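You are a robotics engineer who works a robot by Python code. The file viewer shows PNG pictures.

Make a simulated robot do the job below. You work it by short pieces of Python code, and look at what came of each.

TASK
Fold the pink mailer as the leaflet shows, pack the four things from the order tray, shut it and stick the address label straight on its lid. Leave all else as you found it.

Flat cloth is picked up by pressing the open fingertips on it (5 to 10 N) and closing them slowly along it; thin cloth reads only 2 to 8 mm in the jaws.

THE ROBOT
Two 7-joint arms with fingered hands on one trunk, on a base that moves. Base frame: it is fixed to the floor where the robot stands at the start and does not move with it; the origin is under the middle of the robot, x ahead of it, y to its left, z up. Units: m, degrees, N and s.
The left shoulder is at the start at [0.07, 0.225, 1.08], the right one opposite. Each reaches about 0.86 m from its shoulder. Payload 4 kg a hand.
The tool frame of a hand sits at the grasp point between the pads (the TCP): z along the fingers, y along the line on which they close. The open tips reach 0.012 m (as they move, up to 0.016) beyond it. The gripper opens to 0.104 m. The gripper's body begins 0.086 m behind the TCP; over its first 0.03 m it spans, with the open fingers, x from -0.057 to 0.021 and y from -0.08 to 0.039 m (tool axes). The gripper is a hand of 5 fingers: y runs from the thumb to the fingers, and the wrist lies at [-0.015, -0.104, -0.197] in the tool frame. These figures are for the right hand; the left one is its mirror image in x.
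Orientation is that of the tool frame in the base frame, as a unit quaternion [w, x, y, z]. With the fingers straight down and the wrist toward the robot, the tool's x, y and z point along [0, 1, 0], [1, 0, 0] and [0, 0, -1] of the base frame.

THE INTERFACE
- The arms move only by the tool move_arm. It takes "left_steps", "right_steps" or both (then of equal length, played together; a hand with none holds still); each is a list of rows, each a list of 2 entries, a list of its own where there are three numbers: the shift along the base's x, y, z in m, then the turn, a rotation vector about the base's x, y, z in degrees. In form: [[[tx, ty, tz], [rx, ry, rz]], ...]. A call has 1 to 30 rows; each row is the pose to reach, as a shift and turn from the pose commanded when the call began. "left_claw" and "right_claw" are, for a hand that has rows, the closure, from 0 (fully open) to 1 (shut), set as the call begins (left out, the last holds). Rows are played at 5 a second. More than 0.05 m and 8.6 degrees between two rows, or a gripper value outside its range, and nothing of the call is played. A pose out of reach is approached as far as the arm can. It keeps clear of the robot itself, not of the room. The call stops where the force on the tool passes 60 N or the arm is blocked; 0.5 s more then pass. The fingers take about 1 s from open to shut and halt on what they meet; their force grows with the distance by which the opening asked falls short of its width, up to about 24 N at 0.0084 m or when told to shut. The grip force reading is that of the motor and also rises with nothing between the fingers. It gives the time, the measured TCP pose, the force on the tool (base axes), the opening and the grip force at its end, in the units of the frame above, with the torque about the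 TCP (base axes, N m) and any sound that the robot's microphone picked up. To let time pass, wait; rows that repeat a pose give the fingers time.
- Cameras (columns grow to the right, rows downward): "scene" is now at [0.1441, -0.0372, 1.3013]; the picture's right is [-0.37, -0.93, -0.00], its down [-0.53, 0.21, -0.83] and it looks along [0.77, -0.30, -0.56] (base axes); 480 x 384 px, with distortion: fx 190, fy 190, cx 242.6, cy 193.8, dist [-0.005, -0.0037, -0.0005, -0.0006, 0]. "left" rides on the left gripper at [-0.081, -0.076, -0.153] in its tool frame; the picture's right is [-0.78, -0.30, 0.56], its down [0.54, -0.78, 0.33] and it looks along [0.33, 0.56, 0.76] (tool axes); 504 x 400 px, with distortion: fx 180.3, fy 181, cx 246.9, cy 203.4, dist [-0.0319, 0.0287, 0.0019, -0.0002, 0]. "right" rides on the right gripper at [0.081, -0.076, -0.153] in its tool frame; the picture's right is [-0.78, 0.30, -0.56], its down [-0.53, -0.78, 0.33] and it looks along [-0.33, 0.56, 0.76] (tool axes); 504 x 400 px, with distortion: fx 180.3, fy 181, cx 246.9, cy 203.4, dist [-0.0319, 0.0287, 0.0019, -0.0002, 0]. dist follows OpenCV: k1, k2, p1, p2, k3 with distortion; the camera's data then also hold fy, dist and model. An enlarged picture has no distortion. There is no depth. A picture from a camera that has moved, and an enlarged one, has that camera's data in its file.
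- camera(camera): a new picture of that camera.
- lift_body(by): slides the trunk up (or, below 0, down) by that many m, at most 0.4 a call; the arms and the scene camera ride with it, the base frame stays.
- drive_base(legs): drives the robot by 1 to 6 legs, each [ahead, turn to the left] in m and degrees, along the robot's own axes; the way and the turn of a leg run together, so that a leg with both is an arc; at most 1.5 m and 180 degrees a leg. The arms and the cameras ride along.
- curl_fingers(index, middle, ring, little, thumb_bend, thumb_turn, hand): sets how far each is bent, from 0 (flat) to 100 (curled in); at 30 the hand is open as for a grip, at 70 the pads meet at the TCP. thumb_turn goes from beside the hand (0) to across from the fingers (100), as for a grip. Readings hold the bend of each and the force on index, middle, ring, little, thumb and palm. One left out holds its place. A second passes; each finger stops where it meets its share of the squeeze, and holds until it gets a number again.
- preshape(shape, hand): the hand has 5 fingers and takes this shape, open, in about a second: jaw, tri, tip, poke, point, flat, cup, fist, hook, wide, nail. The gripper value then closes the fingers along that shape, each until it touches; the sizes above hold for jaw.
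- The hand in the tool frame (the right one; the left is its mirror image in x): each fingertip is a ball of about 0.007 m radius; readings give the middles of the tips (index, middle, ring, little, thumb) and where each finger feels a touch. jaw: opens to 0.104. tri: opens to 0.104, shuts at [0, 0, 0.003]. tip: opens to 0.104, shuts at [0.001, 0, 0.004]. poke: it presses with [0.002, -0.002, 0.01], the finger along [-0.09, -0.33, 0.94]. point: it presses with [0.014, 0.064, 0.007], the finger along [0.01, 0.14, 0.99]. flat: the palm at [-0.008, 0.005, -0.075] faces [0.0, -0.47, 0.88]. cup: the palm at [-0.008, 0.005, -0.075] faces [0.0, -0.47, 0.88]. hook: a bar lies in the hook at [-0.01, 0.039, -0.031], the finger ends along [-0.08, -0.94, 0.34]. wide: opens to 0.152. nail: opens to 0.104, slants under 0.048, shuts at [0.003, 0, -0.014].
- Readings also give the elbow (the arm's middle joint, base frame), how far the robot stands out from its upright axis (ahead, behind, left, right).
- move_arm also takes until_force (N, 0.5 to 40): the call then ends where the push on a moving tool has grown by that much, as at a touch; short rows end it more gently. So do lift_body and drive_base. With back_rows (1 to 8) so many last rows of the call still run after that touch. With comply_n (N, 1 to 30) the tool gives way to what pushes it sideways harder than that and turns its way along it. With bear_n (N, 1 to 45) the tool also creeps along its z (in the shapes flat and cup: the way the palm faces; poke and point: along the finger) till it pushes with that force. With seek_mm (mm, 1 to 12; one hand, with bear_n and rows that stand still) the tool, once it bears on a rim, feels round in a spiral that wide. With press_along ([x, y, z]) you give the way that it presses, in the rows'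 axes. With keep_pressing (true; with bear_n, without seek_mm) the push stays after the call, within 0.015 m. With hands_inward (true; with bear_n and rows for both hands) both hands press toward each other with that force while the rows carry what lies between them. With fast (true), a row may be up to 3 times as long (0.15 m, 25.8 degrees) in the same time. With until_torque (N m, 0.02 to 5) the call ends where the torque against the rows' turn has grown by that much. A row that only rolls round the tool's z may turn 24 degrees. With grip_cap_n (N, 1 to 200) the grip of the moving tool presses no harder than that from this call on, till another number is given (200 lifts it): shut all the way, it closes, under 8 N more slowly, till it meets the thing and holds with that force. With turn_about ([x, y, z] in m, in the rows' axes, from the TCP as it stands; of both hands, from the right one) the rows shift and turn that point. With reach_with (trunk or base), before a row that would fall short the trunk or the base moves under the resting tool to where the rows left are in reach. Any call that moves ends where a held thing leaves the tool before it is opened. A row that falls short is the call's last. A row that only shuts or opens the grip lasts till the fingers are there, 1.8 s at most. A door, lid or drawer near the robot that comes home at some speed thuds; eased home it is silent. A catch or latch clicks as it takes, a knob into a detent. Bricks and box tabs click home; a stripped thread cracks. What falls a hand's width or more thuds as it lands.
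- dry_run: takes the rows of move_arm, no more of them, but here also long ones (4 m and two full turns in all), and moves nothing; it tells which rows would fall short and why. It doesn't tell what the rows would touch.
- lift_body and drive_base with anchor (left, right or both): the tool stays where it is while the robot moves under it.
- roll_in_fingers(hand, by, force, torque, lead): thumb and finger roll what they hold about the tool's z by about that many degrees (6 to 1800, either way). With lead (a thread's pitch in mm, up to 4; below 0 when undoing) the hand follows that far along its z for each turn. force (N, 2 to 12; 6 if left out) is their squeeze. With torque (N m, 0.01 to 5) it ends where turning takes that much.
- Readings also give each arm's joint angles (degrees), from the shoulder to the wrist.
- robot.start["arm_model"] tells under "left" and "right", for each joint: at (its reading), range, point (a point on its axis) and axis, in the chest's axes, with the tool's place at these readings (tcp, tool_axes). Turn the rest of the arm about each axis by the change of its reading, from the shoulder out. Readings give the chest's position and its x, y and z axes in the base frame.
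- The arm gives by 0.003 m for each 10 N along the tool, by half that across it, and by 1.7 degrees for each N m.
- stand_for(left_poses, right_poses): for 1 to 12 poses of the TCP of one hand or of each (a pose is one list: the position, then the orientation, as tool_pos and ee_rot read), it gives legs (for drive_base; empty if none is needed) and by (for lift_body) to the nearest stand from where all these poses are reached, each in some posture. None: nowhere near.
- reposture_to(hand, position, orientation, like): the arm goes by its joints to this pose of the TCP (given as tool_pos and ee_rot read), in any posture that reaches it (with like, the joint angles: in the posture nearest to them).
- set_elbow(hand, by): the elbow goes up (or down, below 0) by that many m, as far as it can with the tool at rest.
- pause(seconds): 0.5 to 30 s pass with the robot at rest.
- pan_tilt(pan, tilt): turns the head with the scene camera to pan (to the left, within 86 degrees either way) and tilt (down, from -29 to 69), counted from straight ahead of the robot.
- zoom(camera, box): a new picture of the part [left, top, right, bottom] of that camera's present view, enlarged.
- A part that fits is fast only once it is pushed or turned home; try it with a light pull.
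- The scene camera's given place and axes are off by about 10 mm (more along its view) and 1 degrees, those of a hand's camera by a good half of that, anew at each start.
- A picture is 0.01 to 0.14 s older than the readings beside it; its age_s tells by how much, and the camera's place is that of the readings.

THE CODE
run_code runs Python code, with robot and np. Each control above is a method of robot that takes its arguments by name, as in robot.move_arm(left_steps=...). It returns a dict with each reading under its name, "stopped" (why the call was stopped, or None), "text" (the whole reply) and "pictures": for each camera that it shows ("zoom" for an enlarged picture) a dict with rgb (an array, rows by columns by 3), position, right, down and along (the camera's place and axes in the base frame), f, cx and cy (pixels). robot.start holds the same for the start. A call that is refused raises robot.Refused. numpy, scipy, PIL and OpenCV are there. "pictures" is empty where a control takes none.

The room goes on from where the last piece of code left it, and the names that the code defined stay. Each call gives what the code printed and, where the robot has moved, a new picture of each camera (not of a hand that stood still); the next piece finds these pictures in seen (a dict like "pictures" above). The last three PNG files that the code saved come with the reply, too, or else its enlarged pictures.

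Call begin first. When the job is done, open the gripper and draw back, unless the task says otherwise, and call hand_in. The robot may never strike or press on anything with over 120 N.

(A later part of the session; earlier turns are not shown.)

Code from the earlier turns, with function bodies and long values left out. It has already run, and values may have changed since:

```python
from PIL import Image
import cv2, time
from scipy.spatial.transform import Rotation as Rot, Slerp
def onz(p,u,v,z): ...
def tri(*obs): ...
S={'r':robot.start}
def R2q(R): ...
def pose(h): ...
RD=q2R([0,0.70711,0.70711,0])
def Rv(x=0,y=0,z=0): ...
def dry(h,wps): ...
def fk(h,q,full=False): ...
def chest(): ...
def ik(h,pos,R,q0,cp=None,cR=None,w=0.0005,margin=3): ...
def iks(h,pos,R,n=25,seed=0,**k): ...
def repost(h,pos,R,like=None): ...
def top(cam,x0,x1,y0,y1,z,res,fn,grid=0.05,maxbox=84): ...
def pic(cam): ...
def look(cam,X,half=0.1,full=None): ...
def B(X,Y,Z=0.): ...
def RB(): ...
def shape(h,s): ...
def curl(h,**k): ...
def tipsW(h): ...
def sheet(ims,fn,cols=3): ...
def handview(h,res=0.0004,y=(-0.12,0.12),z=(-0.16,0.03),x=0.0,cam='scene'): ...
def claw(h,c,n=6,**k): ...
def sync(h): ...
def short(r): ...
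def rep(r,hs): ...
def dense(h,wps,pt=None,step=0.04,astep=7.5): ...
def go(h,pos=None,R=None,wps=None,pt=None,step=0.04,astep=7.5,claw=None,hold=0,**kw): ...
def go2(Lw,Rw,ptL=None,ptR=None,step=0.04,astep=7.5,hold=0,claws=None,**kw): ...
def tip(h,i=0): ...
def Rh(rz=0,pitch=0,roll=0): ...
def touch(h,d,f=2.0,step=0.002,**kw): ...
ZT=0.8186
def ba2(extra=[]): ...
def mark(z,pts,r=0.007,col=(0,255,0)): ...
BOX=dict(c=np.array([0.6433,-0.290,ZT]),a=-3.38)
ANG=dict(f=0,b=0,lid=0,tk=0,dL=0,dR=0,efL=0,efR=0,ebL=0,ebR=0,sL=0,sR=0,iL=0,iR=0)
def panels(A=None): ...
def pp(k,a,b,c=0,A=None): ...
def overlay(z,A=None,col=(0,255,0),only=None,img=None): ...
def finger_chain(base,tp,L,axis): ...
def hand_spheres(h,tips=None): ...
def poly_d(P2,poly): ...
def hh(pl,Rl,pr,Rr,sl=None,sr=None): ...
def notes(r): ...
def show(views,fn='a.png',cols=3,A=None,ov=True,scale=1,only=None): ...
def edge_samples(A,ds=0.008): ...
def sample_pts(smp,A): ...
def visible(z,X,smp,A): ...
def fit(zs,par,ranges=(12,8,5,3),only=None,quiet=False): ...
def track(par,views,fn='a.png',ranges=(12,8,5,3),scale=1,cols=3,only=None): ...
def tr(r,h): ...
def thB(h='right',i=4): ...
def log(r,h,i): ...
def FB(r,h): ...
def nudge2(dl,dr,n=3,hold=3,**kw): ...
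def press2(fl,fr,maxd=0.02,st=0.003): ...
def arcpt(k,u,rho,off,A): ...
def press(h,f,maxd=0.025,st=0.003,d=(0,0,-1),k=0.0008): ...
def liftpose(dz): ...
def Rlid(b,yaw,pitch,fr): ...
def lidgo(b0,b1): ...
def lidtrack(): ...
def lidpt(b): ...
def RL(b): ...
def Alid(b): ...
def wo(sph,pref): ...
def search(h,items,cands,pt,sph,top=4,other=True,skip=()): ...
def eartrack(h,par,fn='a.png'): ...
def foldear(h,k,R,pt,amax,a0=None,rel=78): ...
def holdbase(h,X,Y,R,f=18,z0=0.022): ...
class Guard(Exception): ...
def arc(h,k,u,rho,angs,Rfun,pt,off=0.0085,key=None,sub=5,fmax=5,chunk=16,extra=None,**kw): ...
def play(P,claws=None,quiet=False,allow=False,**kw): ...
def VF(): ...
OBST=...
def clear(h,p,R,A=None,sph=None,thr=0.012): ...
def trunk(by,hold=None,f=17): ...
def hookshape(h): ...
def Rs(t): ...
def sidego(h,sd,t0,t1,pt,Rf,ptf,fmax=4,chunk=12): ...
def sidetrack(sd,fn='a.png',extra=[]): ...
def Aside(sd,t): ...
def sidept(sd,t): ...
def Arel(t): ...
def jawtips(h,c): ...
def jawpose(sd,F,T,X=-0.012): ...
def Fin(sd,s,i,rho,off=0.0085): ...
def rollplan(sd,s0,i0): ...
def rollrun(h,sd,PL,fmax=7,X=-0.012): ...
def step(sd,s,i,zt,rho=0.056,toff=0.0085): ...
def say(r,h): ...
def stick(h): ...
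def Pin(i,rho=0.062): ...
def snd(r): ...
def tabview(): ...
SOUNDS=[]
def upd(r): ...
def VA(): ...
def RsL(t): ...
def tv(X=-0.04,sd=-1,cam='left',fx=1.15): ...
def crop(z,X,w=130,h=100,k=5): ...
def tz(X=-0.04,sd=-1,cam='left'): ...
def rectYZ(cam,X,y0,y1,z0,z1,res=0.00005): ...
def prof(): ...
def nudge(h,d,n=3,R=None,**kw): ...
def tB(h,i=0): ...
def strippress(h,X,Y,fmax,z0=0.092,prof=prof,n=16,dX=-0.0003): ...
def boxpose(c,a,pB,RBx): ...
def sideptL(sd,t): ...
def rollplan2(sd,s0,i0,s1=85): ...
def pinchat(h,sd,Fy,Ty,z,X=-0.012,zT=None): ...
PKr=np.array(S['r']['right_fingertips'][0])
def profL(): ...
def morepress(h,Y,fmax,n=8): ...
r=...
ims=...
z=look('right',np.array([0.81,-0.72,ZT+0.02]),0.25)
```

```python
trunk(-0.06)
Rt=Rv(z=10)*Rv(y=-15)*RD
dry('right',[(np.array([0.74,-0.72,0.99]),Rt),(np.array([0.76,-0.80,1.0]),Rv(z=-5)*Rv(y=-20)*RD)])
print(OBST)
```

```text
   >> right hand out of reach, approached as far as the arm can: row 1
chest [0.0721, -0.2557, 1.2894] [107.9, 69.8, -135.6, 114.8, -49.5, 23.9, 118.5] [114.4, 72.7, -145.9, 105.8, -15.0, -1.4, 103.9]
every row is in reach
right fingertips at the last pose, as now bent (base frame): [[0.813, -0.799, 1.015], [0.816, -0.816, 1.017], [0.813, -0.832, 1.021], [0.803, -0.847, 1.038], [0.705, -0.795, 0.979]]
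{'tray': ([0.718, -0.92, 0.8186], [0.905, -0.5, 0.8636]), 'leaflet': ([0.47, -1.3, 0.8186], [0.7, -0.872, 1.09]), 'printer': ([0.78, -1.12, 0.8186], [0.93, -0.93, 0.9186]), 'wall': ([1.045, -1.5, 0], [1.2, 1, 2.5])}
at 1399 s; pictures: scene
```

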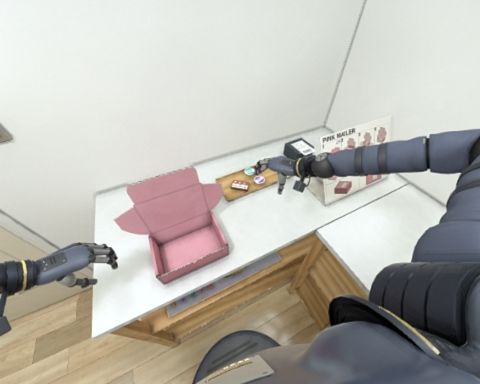

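```python
print(S['r']['right_elbow'])
claw('right',0.3)
go('right',np.array([0.73,-0.72,0.99]),Rt,hold=3)
print(S['r']['right_joint angles'],S['r']['right_elbow'])
trunk(-0.06); print(S['r']['right_elbow'])
V1=[look('right',np.array([0.775,-0.595,ZT+0.02]),0.06),look('right',np.array([0.80,-0.69,ZT+0.02]),0.08)]
go('right',np.array([0.75,-0.81,1.0]),Rv(z=-5)*Rv(y=-20)*RD,hold=3)
print(S['r']['right_joint angles'],S['r']['right_elbow'])
V2=[look('right',np.array([0.775,-0.595,ZT+0.02]),0.06),look('right',np.array([0.80,-0.69,ZT+0.02]),0.08)]
V3=[look('scene',np.array([0.775,-0.595,ZT+0.02]),0.06),look('scene',np.array([0.80,-0.69,ZT+0.02]),0.08)]
sheet([cv2.resize(z['rgb'],(600,int(600*z['rgb'].shape[0]/z['rgb'].shape[1]))) for z in (V1[0],V2[0],V3[0],V1[1],V2[1],V3[1])],'a.png',3)
```

```text
[0.2141, -0.8023, 1.3186]
right claw 0.3 w 0.0754 [42.0, 42.0, 42.0, 42.0, 41.0, 99.0] [0.006, 0.0437, 0.0045] [0.0003, -0.0439, 0.0041] [0.0, 0.1, 0.0, 0.1, 0.0, 0.0] [0.0, 0.3, -0.5]
t1405 | r tcpB [ 0.172  -0.4342  0.1717] idxB [ 0.2133 -0.4195  0.1783] F [ 0.3 -0.5 -0.4] ff [0.0, 0.1, 0.0, 0.1, 0.0, 0.0] w 0.0754 
[103.7, 52.0, -143.2, 69.3, -1.9, 7.9, 113.5] [0.3236, -0.7499, 1.3249]
chest [0.0725, -0.2554, 1.2306] [119.0, 72.9, -136.0, 118.3, -53.5, 31.7, 128.5] [114.0, 53.3, -146.4, 73.2, -29.7, 11.3, 142.4]
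[0.3068, -0.7559, 1.2963]
t1408 | r tcpB [ 0.1932 -0.523   0.1814] idxB [ 0.2361 -0.5197  0.1924] F [ 0.  -0.3 -0. ] ff [0.0, 0.0, 0.1, 0.1, 0.0, 0.0] w 0.0754 
[110.8, 53.4, -147.8, 63.7, -25.8, 4.9, 146.9] [0.3078, -0.7543, 1.2859]
at 1408 s; pictures: scene, right, a.png
```

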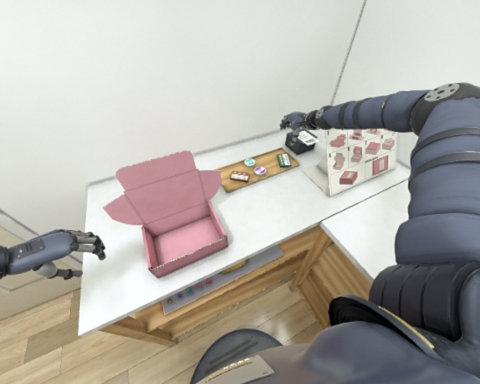

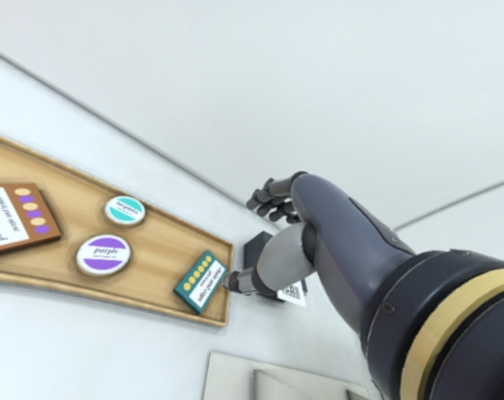

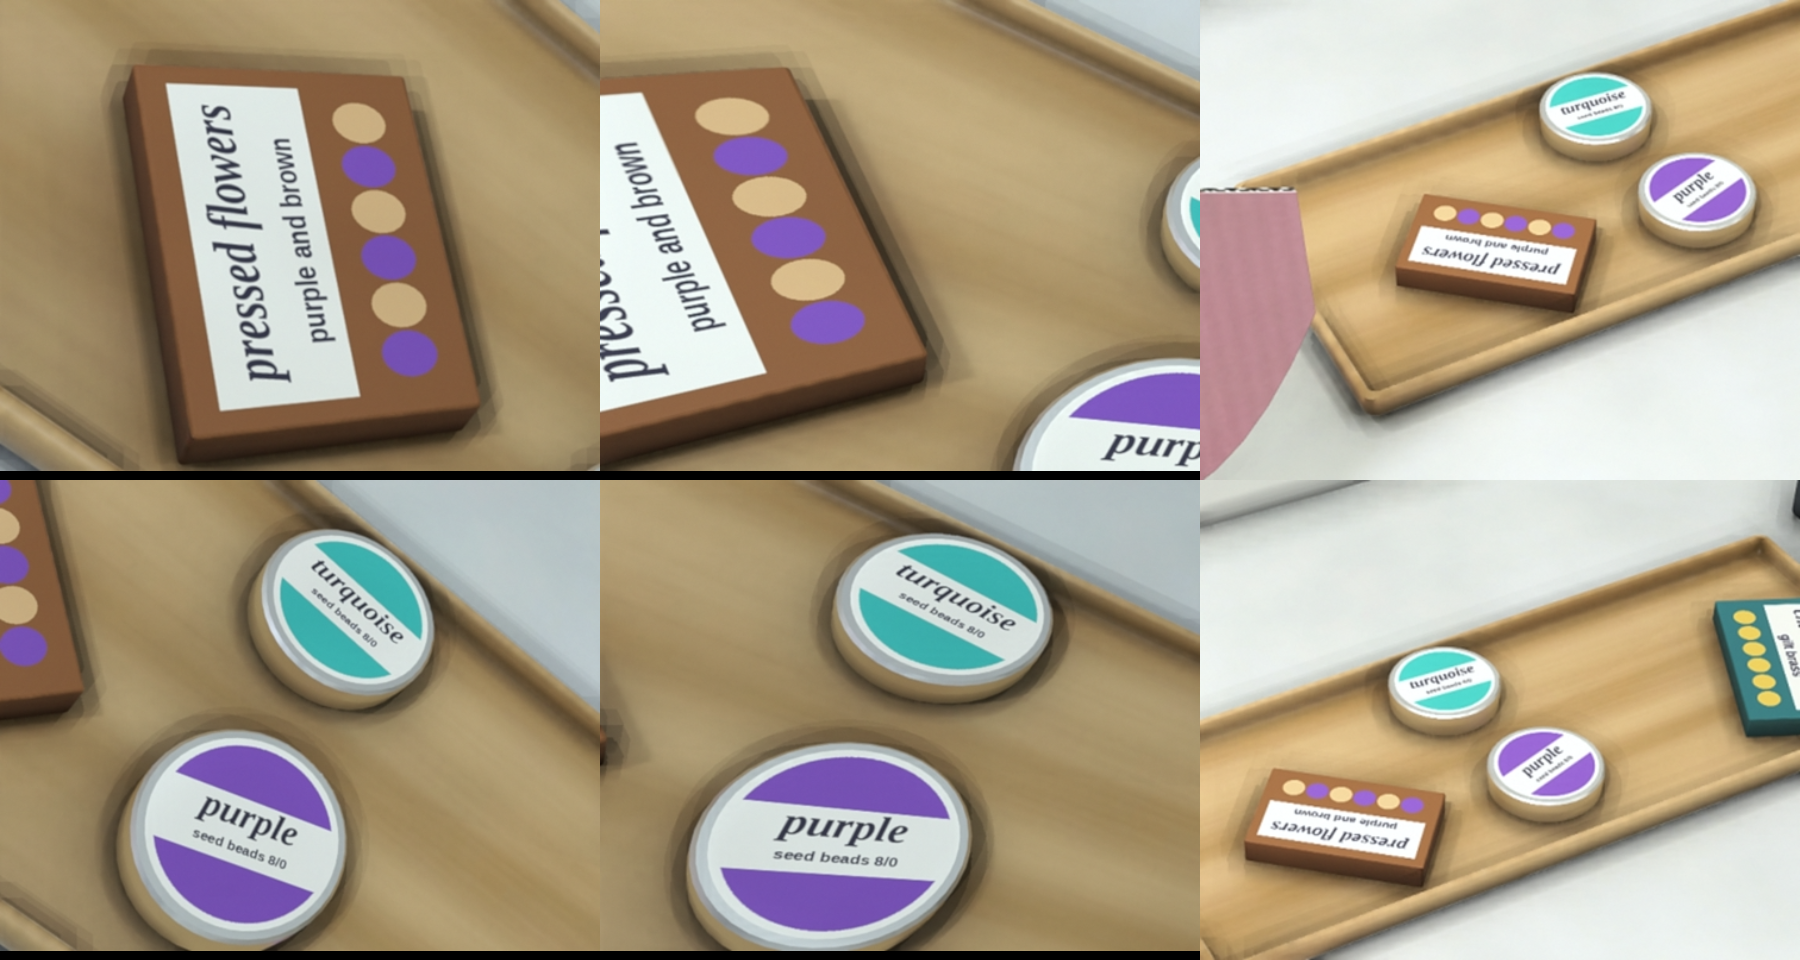

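```python
k1=600/504;k2=600/480
def T3(*a): return tri(*[(z,u/(k2 if z['rgb'].shape[1]==480 else k1),v/(k2 if z['rgb'].shape[1]==480 else k1)) for z,u,v in a])
print('A',T3((V1[0],133,66),(V3[0],197,266)))
print('B',T3((V1[0],404,77),(V3[0],224,195),(V2[0],189,68)))
print('C',T3((V1[0],479,407),(V3[0],397,219),(V2[0],327,355)))
print('D',T3((V1[0],190,439),(V3[0],376,292)))
print('Dbot',T3((V1[0],179,462),(V3[0],373,312)))
print('tq',T3((V1[1],351,126),(V2[1],348,123),(V3[1],244,200)))
print('pu',T3((V1[1],243,353),(V2[1],243,362),(V3[1],346,282)))
G=[look('right',np.array([0.78,-0.84,ZT+0.02]),0.08),look('scene',np.array([0.78,-0.84,ZT+0.02]),0.08),look('scene',np.array([0.84,-1.02,ZT+0.08]),0.12)]
sheet([cv2.resize(z['rgb'],(600,int(600*z['rgb'].shape[0]/z['rgb'].shape[1]))) for z in G],'a.png',3)
```

```text
A (array([ 0.7861, -0.5473,  0.8344]), [0.0001, 0.0001])
B (array([ 0.8265, -0.5804,  0.8326]), [0.0005, 0.0004, 0.0001])
C (array([ 0.7709, -0.6439,  0.8339]), [0.0003, 0.0001, 0.0003])
D (array([ 0.7308, -0.6105,  0.836 ]), [0.0, 0.0])
Dbot (array([ 0.7323, -0.61  ,  0.8223]), [0.0, 0.0])
tq (array([ 0.8426, -0.6833,  0.8357]), [0.0001, 0.0001, 0.0001])
pu (array([ 0.7654, -0.6961,  0.8351]), [0.0007, 0.0006, 0.0008])
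at 1408 s; pictures: a.png
```

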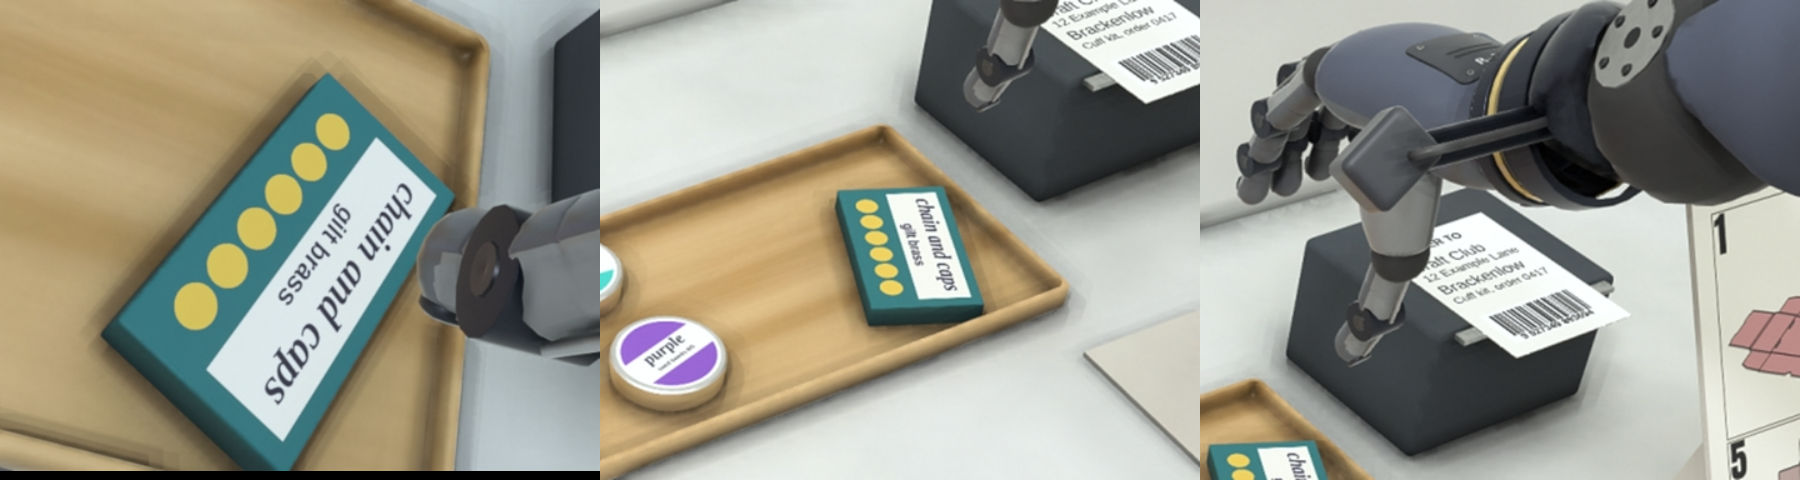

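```python
print('g1',T3((G[0],329,73),(G[1],238,190)))
print('g2',T3((G[0],455,197),(G[1],345,186)))
print('g3',T3((G[0],120,318),(G[1],269,308)))
print('g3b',T3((G[0],101,333),(G[1],269,325)))
print('g4',onz(G[1],383/k2,306/k2,0.8345))
print('tray back right rim',T3((G[0],483,40),(G[1],284,129)))
for nm,z,u,v in(('tray front right',G[1],463,289),('tray front left',V3[0],175,398),('tray front mid',G[1],100,435),('tray back mid',G[1],20,212)):
    print(nm,onz(z,u/k2,v/k2,0.831))
im=top('scene',0.68,0.90,-0.94,-0.48,0.8345,0.0003,'b.png')
```

```text
g1 (array([ 0.8335, -0.8405,  0.8345]), [0.0001, 0.0001])
g2 (array([ 0.8084, -0.8894,  0.8363]), [0.0006, 0.0006])
g3 (array([ 0.7493, -0.8011,  0.8325]), [0.0003, 0.0003])
g3b (array([ 0.7483, -0.8011,  0.8227]), [0.0005, 0.0005])
g4 [ 0.7226 -0.8491  0.8345]
tray back right rim (array([ 0.8754, -0.8999,  0.8278]), [0.0011, 0.0011])
tray front right [ 0.7175 -0.8952  0.831 ]
tray front left [ 0.7189 -0.5048  0.831 ]
tray front mid [ 0.7135 -0.6813  0.831 ]
tray back mid [ 0.8751 -0.7336  0.831 ]
at 1408 s; pictures: b.png
```

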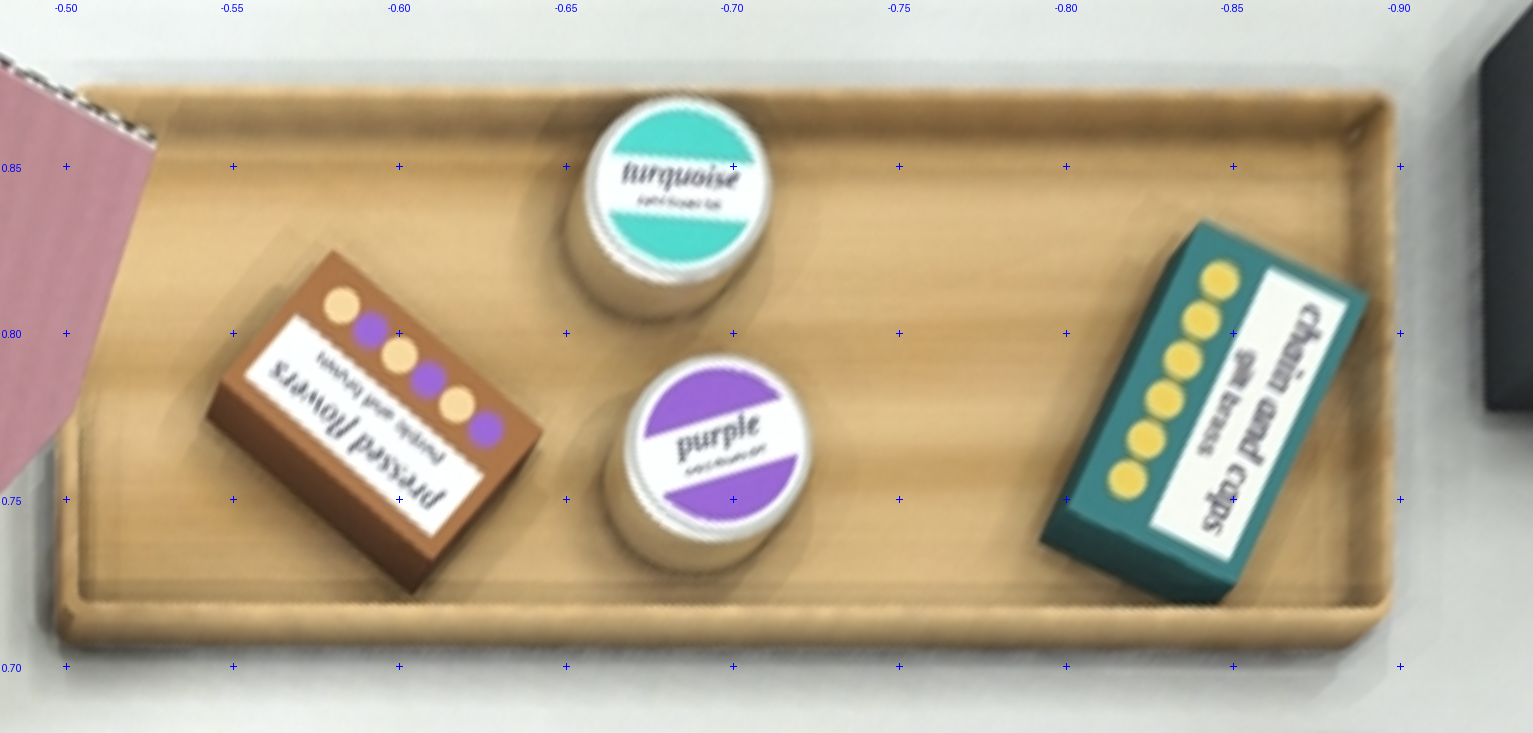

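```python
ITEM={'brown':dict(c=np.array([0.7786,-0.5955]),yaw=-40.3,w=0.052,l=0.084,top=0.8345),
      'tq':dict(c=np.array([0.8426,-0.6833]),w=0.056,top=0.8357),'pu':dict(c=np.array([0.7654,-0.6961]),w=0.056,top=0.8355),
      'green':dict(c=np.array([0.7785,-0.845]),yaw=64,w=0.055,l=0.094,top=0.8345)}
go('right',np.array([0.72,-0.68,1.02]),Rv(z=-55)*Rv(y=-20)*RD,hold=3)
print(S['r']['right_joint angles'],S['r']['right_elbow'])
Lv=[look('scene',np.array([0.62,-1.05,0.95]),0.3),look('right',np.array([0.62,-1.0,0.95]),0.3),look('scene',np.array([0.82,-1.03,0.9]),0.13),look('right',np.array([0.82,-1.03,0.9]),0.13)]
sheet([cv2.resize(z['rgb'],(840,int(840*z['rgb'].shape[0]/z['rgb'].shape[1])),interpolation=cv2.INTER_CUBIC) for z in Lv],'a.png',2)
```

```text
t1408 | r tcpB [ 0.194  -0.5218  0.1817] idxB [ 0.2368 -0.5184  0.1926] F [-0.3  0.5  0.7] ff [0.0, 0.0, 0.0, 0.0, 0.0, 0.0] w 0.0754 
   >> right hand out of reach, approached as far as the arm can: row 1 (row 1: joint 3 at its end (1 is at the shoulder); short by 0.018 m and 7.0 degrees)
Traceback (most recent call last):
  File "code184", line 5, in <module>
    go('right',np.array([0.72,-0.68,1.02]),Rv(z=-55)*Rv(y=-20)*RD,hold=3)
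    ~~^^^^^^^^^^^^^^^^^^^^^^^^^^^^^^^^^^^^^^^^^^^^^^^^^^^^^^^^^^^^^^^^^^^
  File "code25", line 43, in go
    return play({h:P},{h:claw} if claw is not None else None,**kw)
  File "code80", line 5, in play
    if not allow and ('out of reach' in r['text'] or (r['stopped'] and 'until_force' not in kw)): raise Guard('short: '+str(r['stopped']))
                                                                                                  ^^^^^^^^^^^^^^^^^^^^^^^^^^^^^^^^^^^^^^^^
Guard: short: None
at 1408 s; pictures: scene
```

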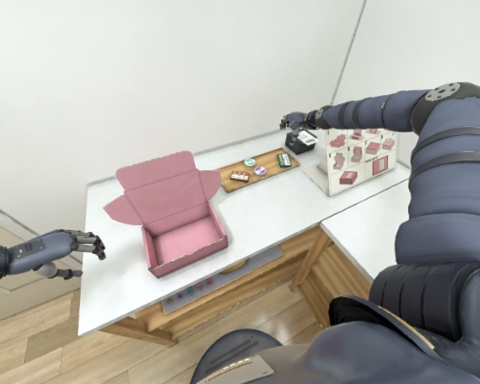

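```python
sync('right')
go('right',np.array([0.68,-0.66,1.02]),Rv(z=10)*Rv(y=-15)*RD,hold=2)
print(S['r']['right_joint angles'],S['r']['right_elbow'])
r=upd(robot.set_elbow(hand='right',by=-0.15)); print(r['right_joint angles'],r['right_elbow']); sync('right')
for s in iks('right',*pose('right'),n=20)[:6]: print(round(s[0]),s[1].round(),s[2].round(2))
```

```text
t1410 | r tcpB [ 0.1798 -0.493   0.184 ] idxB [ 0.2225 -0.4869  0.1942] F [0.3 0.2 0.3] ff [0.1, 0.1, 0.1, 0.0, 0.1, 0.1] w 0.0754 
   >> right hand out of reach, approached as far as the arm can: row 2 (row 2: joint 3, 7 at its end (1 is at the shoulder); short by 0.035 m and 3.0 degrees)
Traceback (most recent call last):
  File "code185", line 3, in <module>
    go('right',np.array([0.68,-0.66,1.02]),Rv(z=10)*Rv(y=-15)*RD,hold=2)
    ~~^^^^^^^^^^^^^^^^^^^^^^^^^^^^^^^^^^^^^^^^^^^^^^^^^^^^^^^^^^^^^^^^^^
  File "code25", line 43, in go
    return play({h:P},{h:claw} if claw is not None else None,**kw)
  File "code80", line 5, in play
    if not allow and ('out of reach' in r['text'] or (r['stopped'] and 'until_force' not in kw)): raise Guard('short: '+str(r['stopped']))
                                                                                                  ^^^^^^^^^^^^^^^^^^^^^^^^^^^^^^^^^^^^^^^^
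Guard: short: None
at 1410 s; pictures: scene, right
```

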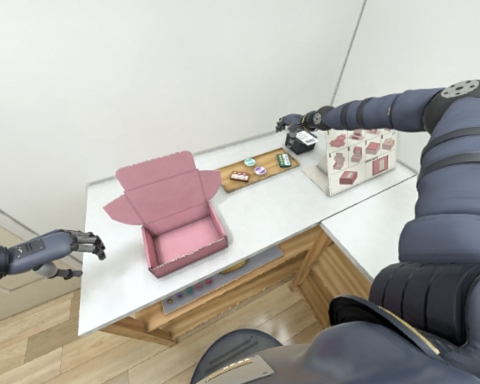

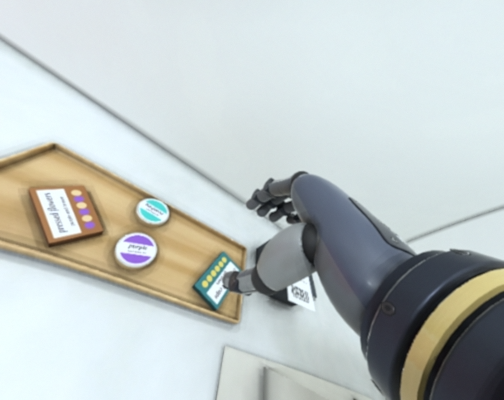

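```python
sync('right'); print(pose('right')[0],S['r']['right_joint angles'],S['r']['right_elbow'])
r=upd(robot.set_elbow(hand='right',by=-0.11)); notes(r); print(r['right_joint angles'],r['right_elbow']); sync('right')
for s in iks('right',*pose('right'),n=20)[:6]: print(round(s[0]),s[1].round(),s[2].round(2))
```

```text
[ 0.7366 -0.7797  1.0026] [114.2, 55.8, -147.3, 70.8, -52.8, 5.5, 170.3] [0.2951, -0.7652, 1.2929]
   >> right hand out of reach, approached as far as the arm can: row 1
[114.2, 55.8, -147.2, 70.8, -52.7, 5.6, 170.2] [0.2951, -0.7652, 1.2929]
69 [ 54.  60. -46.  71.  69. -38.   2.] [ 0.26 -0.77  1.14]
69 [ 49.  57. -37.  71.  65. -42.  -0.] [ 0.27 -0.76  1.12]
69 [ 47.  56. -33.  71.  63. -44.  -2.] [ 0.27 -0.76  1.11]
68 [ 44.  53. -26.  71.  60. -47.  -4.] [ 0.27 -0.75  1.1 ]
66 [ 43.  51. -21.  71.  58. -49.  -5.] [ 0.27 -0.74  1.09]
66 [ 43.  51. -21.  71.  58. -49.  -6.] [ 0.27 -0.74  1.09]
at 1410 s; pictures: scene
```

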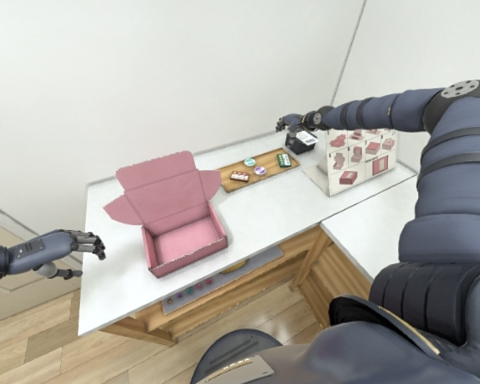

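```python
def fkW(h,q):
    c,C=chest(); p,Rt,pts=fk(h,q,True); return C@p+c,Rot.from_matrix(C@Rt),pts@C.T+c
def jpath(h,q1,n=12,q0=None):
    q0=np.array(S['r'][h+'_joint angles']) if q0 is None else q0
    for t in np.linspace(0,1,n):
        p,R,pts=fkW(h,q0+(q1-q0)*t); print('%.2f'%t,p.round(3),'elb',pts[3].round(2),'wr',pts[5].round(2),clear(h,p,R,thr=0.05))
pt_=np.array([0.66,-0.64,1.05]); Rt=Rv(z=10)*Rv(y=-15)*RD
q1,e,a,_=ik('right',pt_,Rt,np.array([60,62,-55,90,72,-35,5.])); print(q1.round(),e,a)
jpath('right',q1)
```

```text
[ 60.  70. -56. 103.  65. -48.  21.] 1.155113563442782e-07 1.2180112927812331e-05
0.00 [ 0.737 -0.779  1.004] elb [ 0.3  -0.76  1.3 ] wr [ 0.57 -0.79  1.16] {'leaflet': (25, 'palm')}
0.09 [ 0.754 -0.737  1.01 ] elb [ 0.3  -0.76  1.28] wr [ 0.58 -0.77  1.14] {}
0.18 [ 0.766 -0.707  1.021] elb [ 0.3  -0.77  1.26] wr [ 0.58 -0.74  1.14] {}
0.27 [ 0.774 -0.689  1.033] elb [ 0.29 -0.77  1.25] wr [ 0.58 -0.73  1.13] {}
0.36 [ 0.776 -0.681  1.043] elb [ 0.29 -0.77  1.24] wr [ 0.57 -0.71  1.13] {}
0.45 [ 0.774 -0.678  1.049] elb [ 0.28 -0.78  1.22] wr [ 0.57 -0.7   1.14] {}
0.55 [ 0.766 -0.678  1.05 ] elb [ 0.27 -0.78  1.21] wr [ 0.56 -0.69  1.15] {}
0.64 [ 0.753 -0.677  1.049] elb [ 0.27 -0.78  1.2 ] wr [ 0.56 -0.68  1.16] {}
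0.73 [ 0.736 -0.673  1.046] elb [ 0.26 -0.79  1.19] wr [ 0.55 -0.68  1.17] {}
0.82 [ 0.714 -0.666  1.044] elb [ 0.25 -0.79  1.19] wr [ 0.54 -0.68  1.18] {}
0.91 [ 0.689 -0.655  1.045] elb [ 0.24 -0.79  1.18] wr [ 0.53 -0.68  1.2 ] {}
1.00 [ 0.66 -0.64  1.05] elb [ 0.23 -0.8   1.18] wr [ 0.51 -0.68  1.21] {}
at 1410 s; pictures: none, as the robot has not moved
```

```python
repost('right',pt_,Rt,like=q1); sync('right')
go('right',np.array([0.76,-0.66,1.02]),Rv(z=-40)*Rv(y=-25)*RD,hold=3)
print(S['r']['right_joint angles'],S['r']['right_elbow'])
upd(robot.pan_tilt(pan=-35,tilt=42))
Lv=[look('scene',np.array([0.62,-1.05,0.95]),0.3),look('right',np.array([0.62,-1.0,0.95]),0.3),look('scene',np.array([0.82,-1.03,0.9]),0.13),look('right',np.array([0.82,-1.03,0.9]),0.13)]
sheet([cv2.resize(z['rgb'],(840,int(840*z['rgb'].shape[0]/z['rgb'].shape[1])),interpolation=cv2.INTER_CUBIC) for z in Lv],'a.png',2)
```

```text
t 1413.7 stopped: None
  right [ 0.6597 -0.6401  1.0491] [0.086 0.637 0.759 0.099] F [0.3, 0.0, 0.9] w 0.0754 ff [0.0, 0.0, 0.0, 0.1, 0.0, 0.1]
  q [59.0, 69.8, -54.5, 102.6, 64.6, -48.3, 20.8] elbow [0.2266, -0.7955, 1.1752]
t1416 | r tcpB [ 0.2013 -0.3732  0.2026] idxB [ 0.2376 -0.3943  0.217 ] F [ 0.1 -0.3 -0. ] ff [0.0, 0.0, 0.0, 0.0, 0.0, 0.0] w 0.0754 
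[59.5, 41.4, -55.7, 85.7, 7.7, -79.2, 72.2] [0.3438, -0.7029, 1.1097]
at 1417 s; pictures: scene, right, a.png
```

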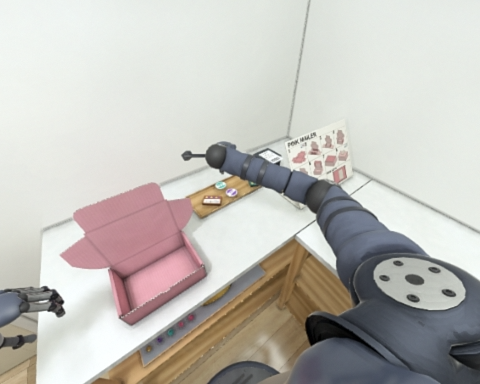

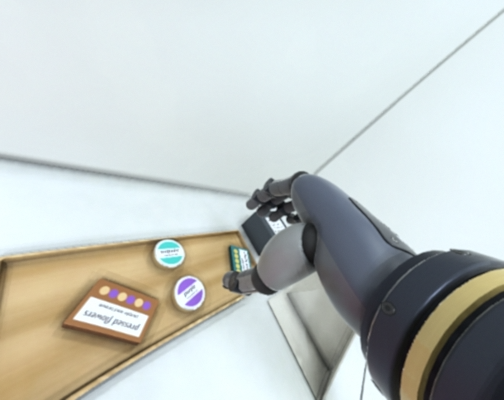

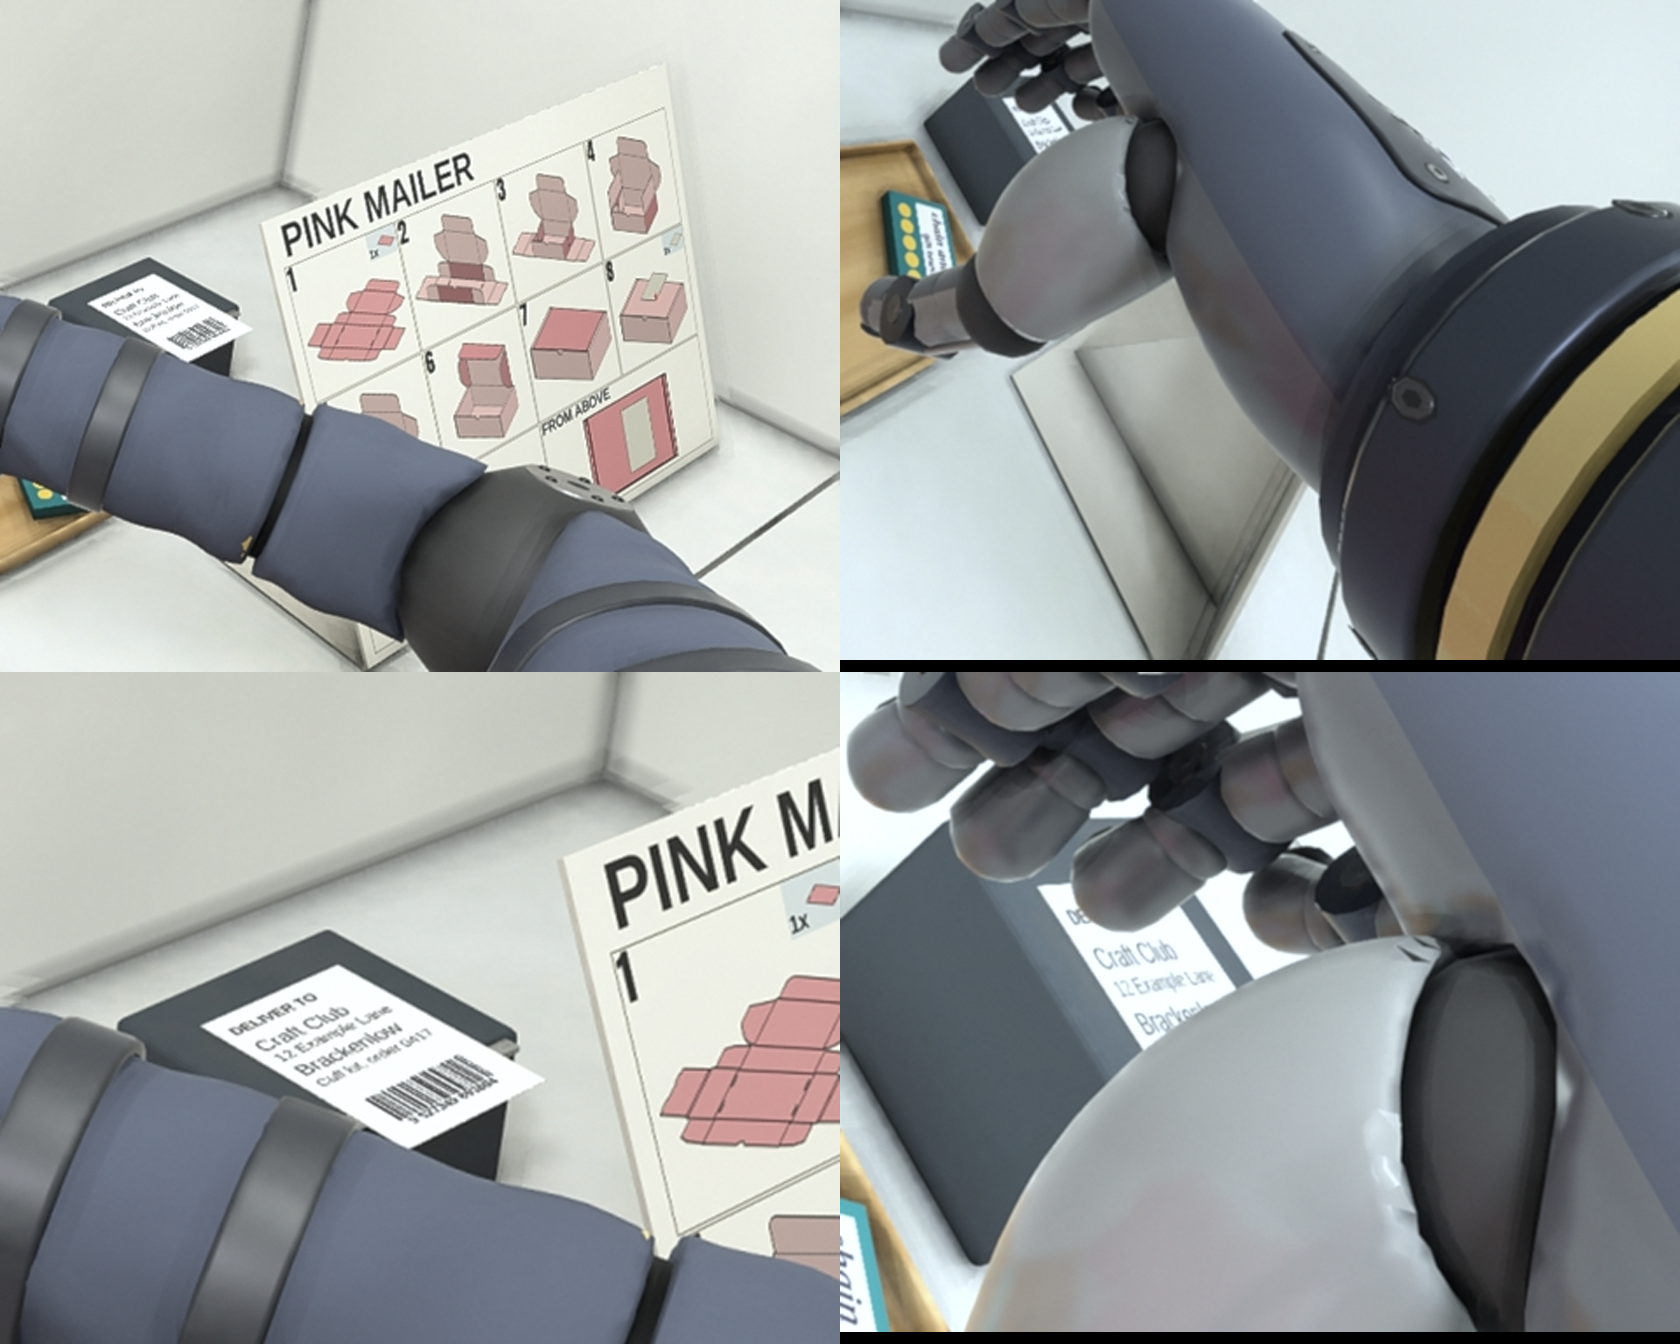

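```python
k=840/480
bl=onz(Lv[0],370/k,668/k,ZT+0.003); br=onz(Lv[0],718/k,446/k,ZT+0.003); print(bl,br)
def ray(z,u,v): 
    d=z['along']+z['right']*(u-z['cx'])/z['f']+z['down']*(v-z['cy'])/z['f']; return z['position'],d/np.linalg.norm(d)
e=(br-bl)/np.linalg.norm(br-bl)
for (u,v),b0 in(((262,222),bl),((668,62),br)):
    o,d=ray(Lv[0],u/k,v/k); t=((b0-o)@e)/(d@e); print(o+t*d)
kk=840/504
print('plate back-left',onz(Lv[1],(1008-840)/kk,375/kk,ZT+0.003),'gusset',onz(Lv[1],(1077-840)/kk,350/kk,ZT+0.003))
for zz in(0.90,0.92,0.94):
    print(zz,[onz(Lv[2],u/k,(v-672)/k,zz).round(3).tolist() for u,v in((201,1027),(335,965),(546,1079),(413,1149))])
print(tri((Lv[2],201/k,(1027-672)/k),(Lv[3],(1037-840)/kk,(885-672)/kk)))
print(tri((Lv[2],546/k,(1079-672)/k),(G[2],(1630-1200)/k2,314/k2)))
```

```text
[ 0.492  -0.8804  0.8216] [ 0.4776 -1.2957  0.8216]
[ 0.6443 -0.8857  1.0817]
[ 0.6257 -1.3009  1.0853]
plate back-left [ 0.6858 -0.8771  0.8216] gusset [ 0.6714 -0.9679  0.8216]
0.9 [[0.863, -0.952, 0.9], [0.865, -1.027, 0.9], [0.752, -1.03, 0.9], [0.749, -0.956, 0.9]]
0.92 [[0.838, -0.929, 0.92], [0.84, -1.001, 0.92], [0.731, -1.004, 0.92], [0.729, -0.932, 0.92]]
0.94 [[0.813, -0.905, 0.94], [0.816, -0.975, 0.94], [0.711, -0.978, 0.94], [0.708, -0.909, 0.94]]
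(array([ 0.8724, -0.9613,  0.8922]), [0.0001, 0.0001])
(array([ 0.7714, -1.0539,  0.8818]), [0.0005, 0.0005])
at 1417 s; pictures: none, as the robot has not moved
```

```python
OBST['tray']=([0.712,-0.90,ZT],[0.878,-0.498,0.836]); OBST['printer']=([0.78,-1.09,ZT],[0.90,-0.92,0.892])
OBST.pop('leaflet')
for i in range(6):
    z0=ZT+i*0.045; OBST['leaf%d'%i]=([0.485+i*0.026,-1.3,z0],[0.485+(i+1)*0.026+0.01,-0.878,z0+0.045])
OBST['gusset']=([0.52,-1.25,ZT],[0.675,-0.96,1.0])
go('right',np.array([0.68,-0.62,1.03]),Rv(z=10)*Rv(y=-15)*RD,quiet=True)
upd(robot.pan_tilt(pan=-15,tilt=69))
zf=look('scene',np.array([0.38,-0.45,0.2]),0.6); zl=look('left',np.array([0.3,-0.35,0.2]),0.6)
sheet([cv2.resize(z['rgb'],(880,int(880*z['rgb'].shape[0]/z['rgb'].shape[1])),interpolation=cv2.INTER_CUBIC) for z in(zf,zl)],'a.png',2)
print(robot.start['text'][:1500] if 'text' in robot.start else robot.start.keys())
```

```text
time: 0.0
left_tool_pos: [0.6097, 0.0077, 1.0334]
left_ee_rot: [0.0, 0.707, 0.707, 0.0]
left_contact_force: [-0.8, 0.9, -0.6]
left_ft_torque: [-0.02, -0.04, 0.02]
left_width: 0.1037
left_gripper_force: 0.2
left_shape: jaw
left_bend: [30.0, 30.0, 30.0, 30.0, 30.0, 97.0]
left_finger forces: [0.1, 0.1, 0.1, 0.0, 0.0, 0.0]
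left_fingertips: [[-0.0058, 0.058, 0.0026], [0.011, 0.0589, 0.0043], [0.0284, 0.0598, -0.0004], [0.0431, 0.0571, -0.0188], [0.0, -0.0586, 0.0018]]
left_joint angles: [77.4, 2.2, -42.1, 83.6, 29.5, -111.9, 45.5]
left_elbow: [0.3972, 0.2225, 1.025]
right_tool_pos: [0.3751, -0.3998, 1.0133]
right_ee_rot: [0.0, 0.707, 0.707, 0.0]
right_contact_force: [-0.6, 0.0, -0.3]
right_ft_torque: [0.01, 0.0, -0.01]
right_width: 0.1036
right_gripper_force: 0.0
right_shape: jaw
right_bend: [30.0, 30.0, 30.0, 30.0, 30.0, 97.0]
right_finger forces: [0.0, 0.1, 0.0, 0.1, 0.0, 0.0]
right_fingertips: [[0.0068, 0.0585, 0.003], [-0.011, 0.0591, 0.0046], [-0.0286, 0.059, -0.0001], [-0.043, 0.0567, -0.0196], [0.0002, -0.0583, 0.0026]]
right_joint angles: [34.4, 128.1, -27.1, 130.2, 107.4, -45.4, 24.4]
right_elbow: [-0.0239, -0.4898, 1.2525]
trunk travel left (down, up): [-0.575, 0.365]
robot x, y, heading: [0.0004, 0.002, -0.1]
stands out: [0.687, 0.27, 0.308, 0.567]
chest position: [0.0001, 0.0001, 1.0801]
chest axes: [[1.0, 0.0, -0.0001], [0.0, 1.0, 0.0002], [0.0001, -0.0002, 1.0]]
head pan, tilt: [-21.5, 34.3]
at 1420 s; pictures: scene, right, a.png
```

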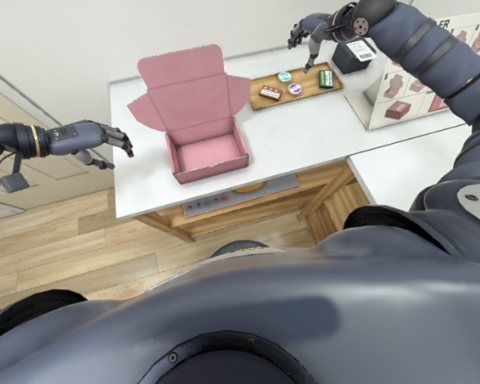

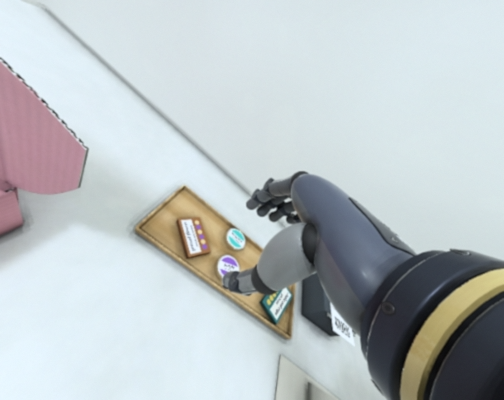

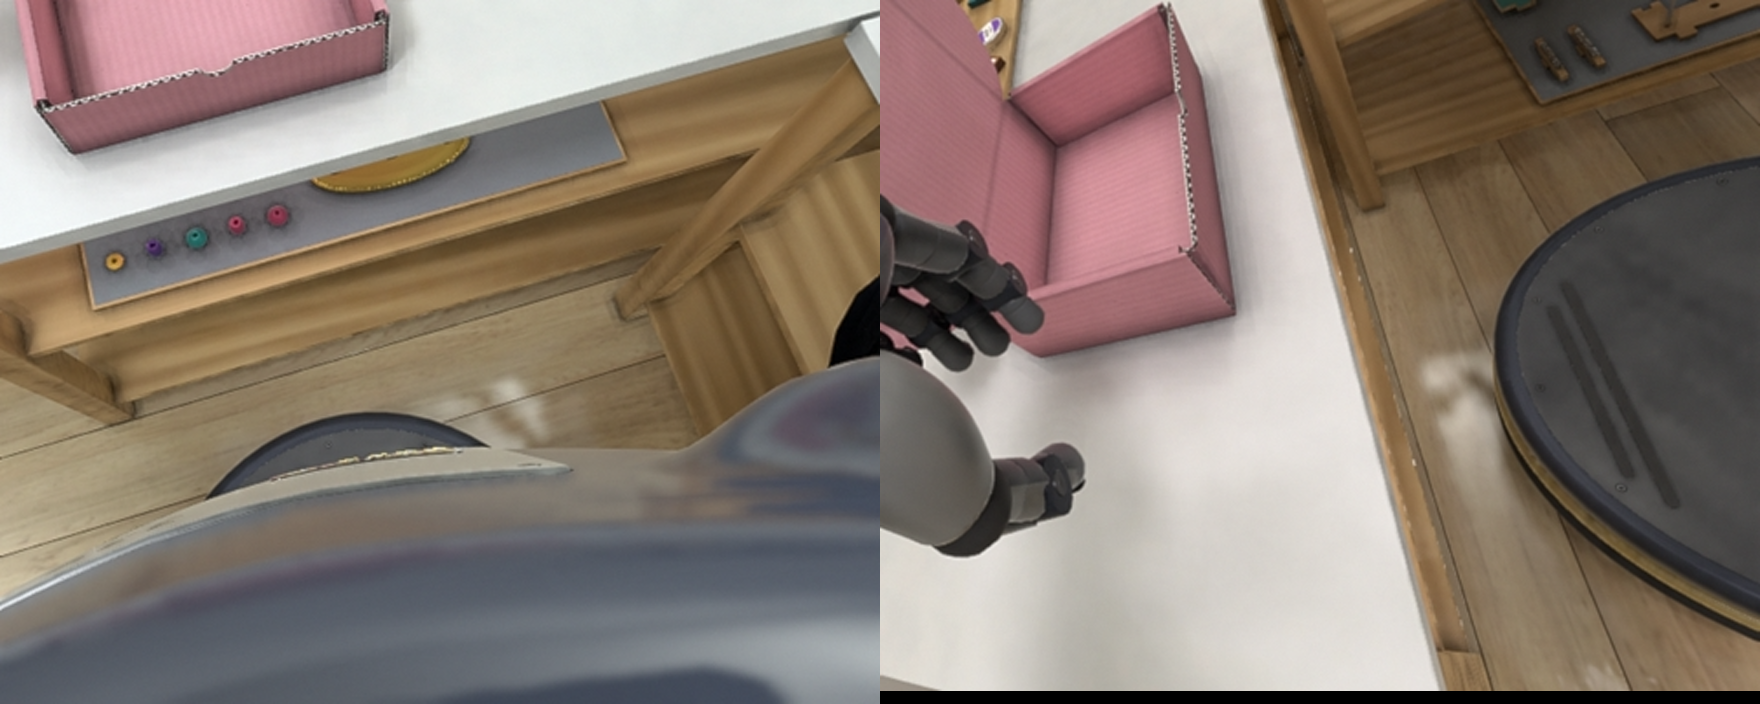

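```python
k=880/480
for nm,u,v in(('left leg',110,424),('right leg',625,319),('side a',650,305),('side b',697,435),('bottom shelf a',140,400),('bottom shelf b',640,262)):
    print(nm,onz(zf,u/k,v/k,0).round(3),onz(zf,u/k,v/k,0.1).round(3))
kk=880/504
print('right leg foot',tri((zf,625/k,319/k),(zl,(1362-880)/kk,210/kk)))
for zz in(0.1,0.2,0.3): print(zz,'base front',onz(zf,380/k,412/k,zz).round(3),onz(zl,(1494-880)/kk,345/kk,zz).round(3))
print('counter corner',onz(zf,848/k,35/k,ZT).round(3))
print('shelf tray corner',onz(zf,626/k,160/k,0.45).round(3),onz(zf,30/k,352/k,0.45).round(3))
def q_(R): return R2q(R)
P_=[[0.7785,-0.845,0.835]+list(q_(Rv(z=-25)*RD)),[0.8426,-0.6833,0.835]+list(q_(Rv(z=-10)*RD)),[0.57,-0.28,0.84]+list(q_(Rv(z=88)*RD)),[0.77,-0.98,0.89]+list(q_(Rv(z=-55)*Rv(y=-55)*RD))]
for n in (3,4):
    r=robot.stand_for(right_poses=[[float(x) for x in p] for p in P_[:n]]); print(r['text'])
```

```text
left leg [0.464 0.047 0.   ] [0.444 0.024 0.1  ]
right leg [ 0.367 -0.782  0.   ] [ 0.354 -0.746  0.1  ]
side a [ 0.376 -0.83   0.   ] [ 0.362 -0.791  0.1  ]
side b [ 0.165 -0.812  0.   ] [ 0.166 -0.774  0.1  ]
bottom shelf a [ 0.485 -0.006  0.   ] [ 0.464 -0.025  0.1  ]
bottom shelf b [ 0.447 -0.845  0.   ] [ 0.428 -0.805  0.1  ]
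right leg foot (array([ 0.3923, -0.8087, -0.0514]), [0.0198, 0.0198])
0.1 base front [ 0.338 -0.353  0.1  ] [ 0.311 -0.395  0.1  ]
0.2 base front [ 0.326 -0.348  0.2  ] [ 0.321 -0.356  0.2  ]
0.3 base front [ 0.314 -0.342  0.3  ] [ 0.331 -0.317  0.3  ]
counter corner [ 0.407 -0.744  0.819]
shelf tray corner [ 0.481 -0.702  0.45 ] [0.475 0.008 0.45 ]
legs: [[0.0, -45.0], [0.1061, 0.0], [0.0, 60.0]]
by: -0.1
legs: [[0.0, -45.0], [0.1061, 0.0], [0.0, 60.0]]
by: -0.1
at 1420 s; pictures: scene
```

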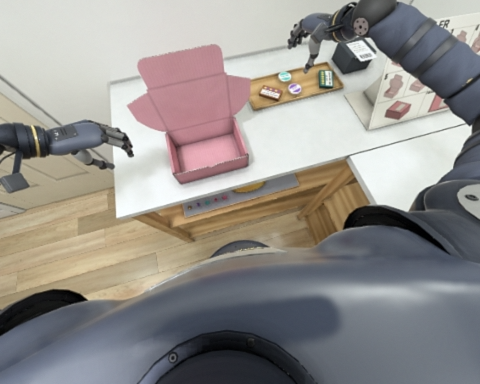

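```python
r=upd(robot.lift_body(by=0.2)); notes(r); print(r['chest position'],r['left_tool_pos'],r['right_tool_pos'],r['left_elbow'],r['right_elbow'])
for h in('left','right'):
    sync(h); p,R=pose(h); sph=hand_spheres(h); print(h,'lowest',((p+R.apply(sph[0]))[:,2]-sph[1]).min())
```

```text
[0.0727, -0.2553, 1.4272] [0.5266, -0.0617, 1.1889] [0.6801, -0.6197, 1.2299] [0.2756, 0.2682, 1.468] [0.2512, -0.7844, 1.357]
left lowest 1.1731026607840354
right lowest 1.207435167860649
at 1423 s; pictures: scene, right, left
```

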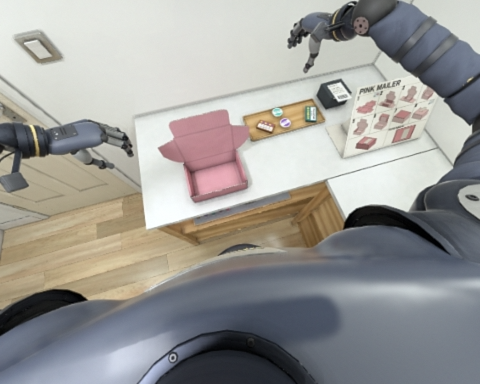

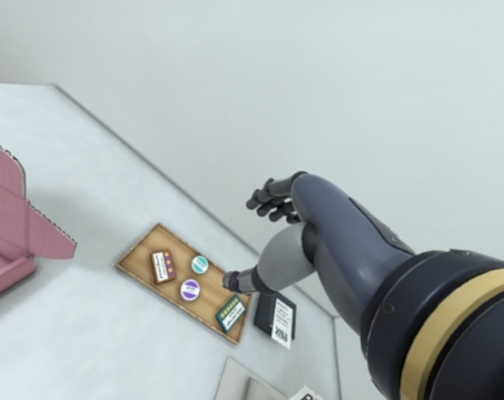

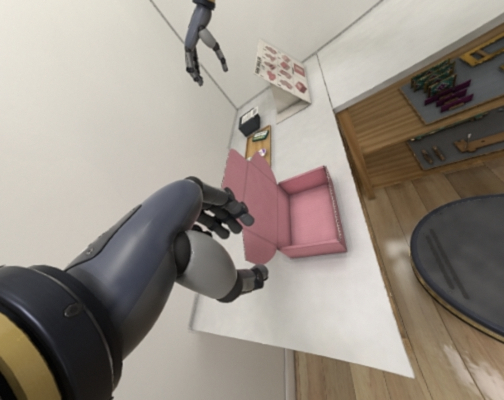

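```python
upd(robot.pan_tilt(pan=-86,tilt=25))
Image.fromarray(cv2.resize(pic('scene')['rgb'],None,fx=1.8,fy=1.8)).save('a.png')
```

```text
at 1425 s; pictures: scene, a.png
```

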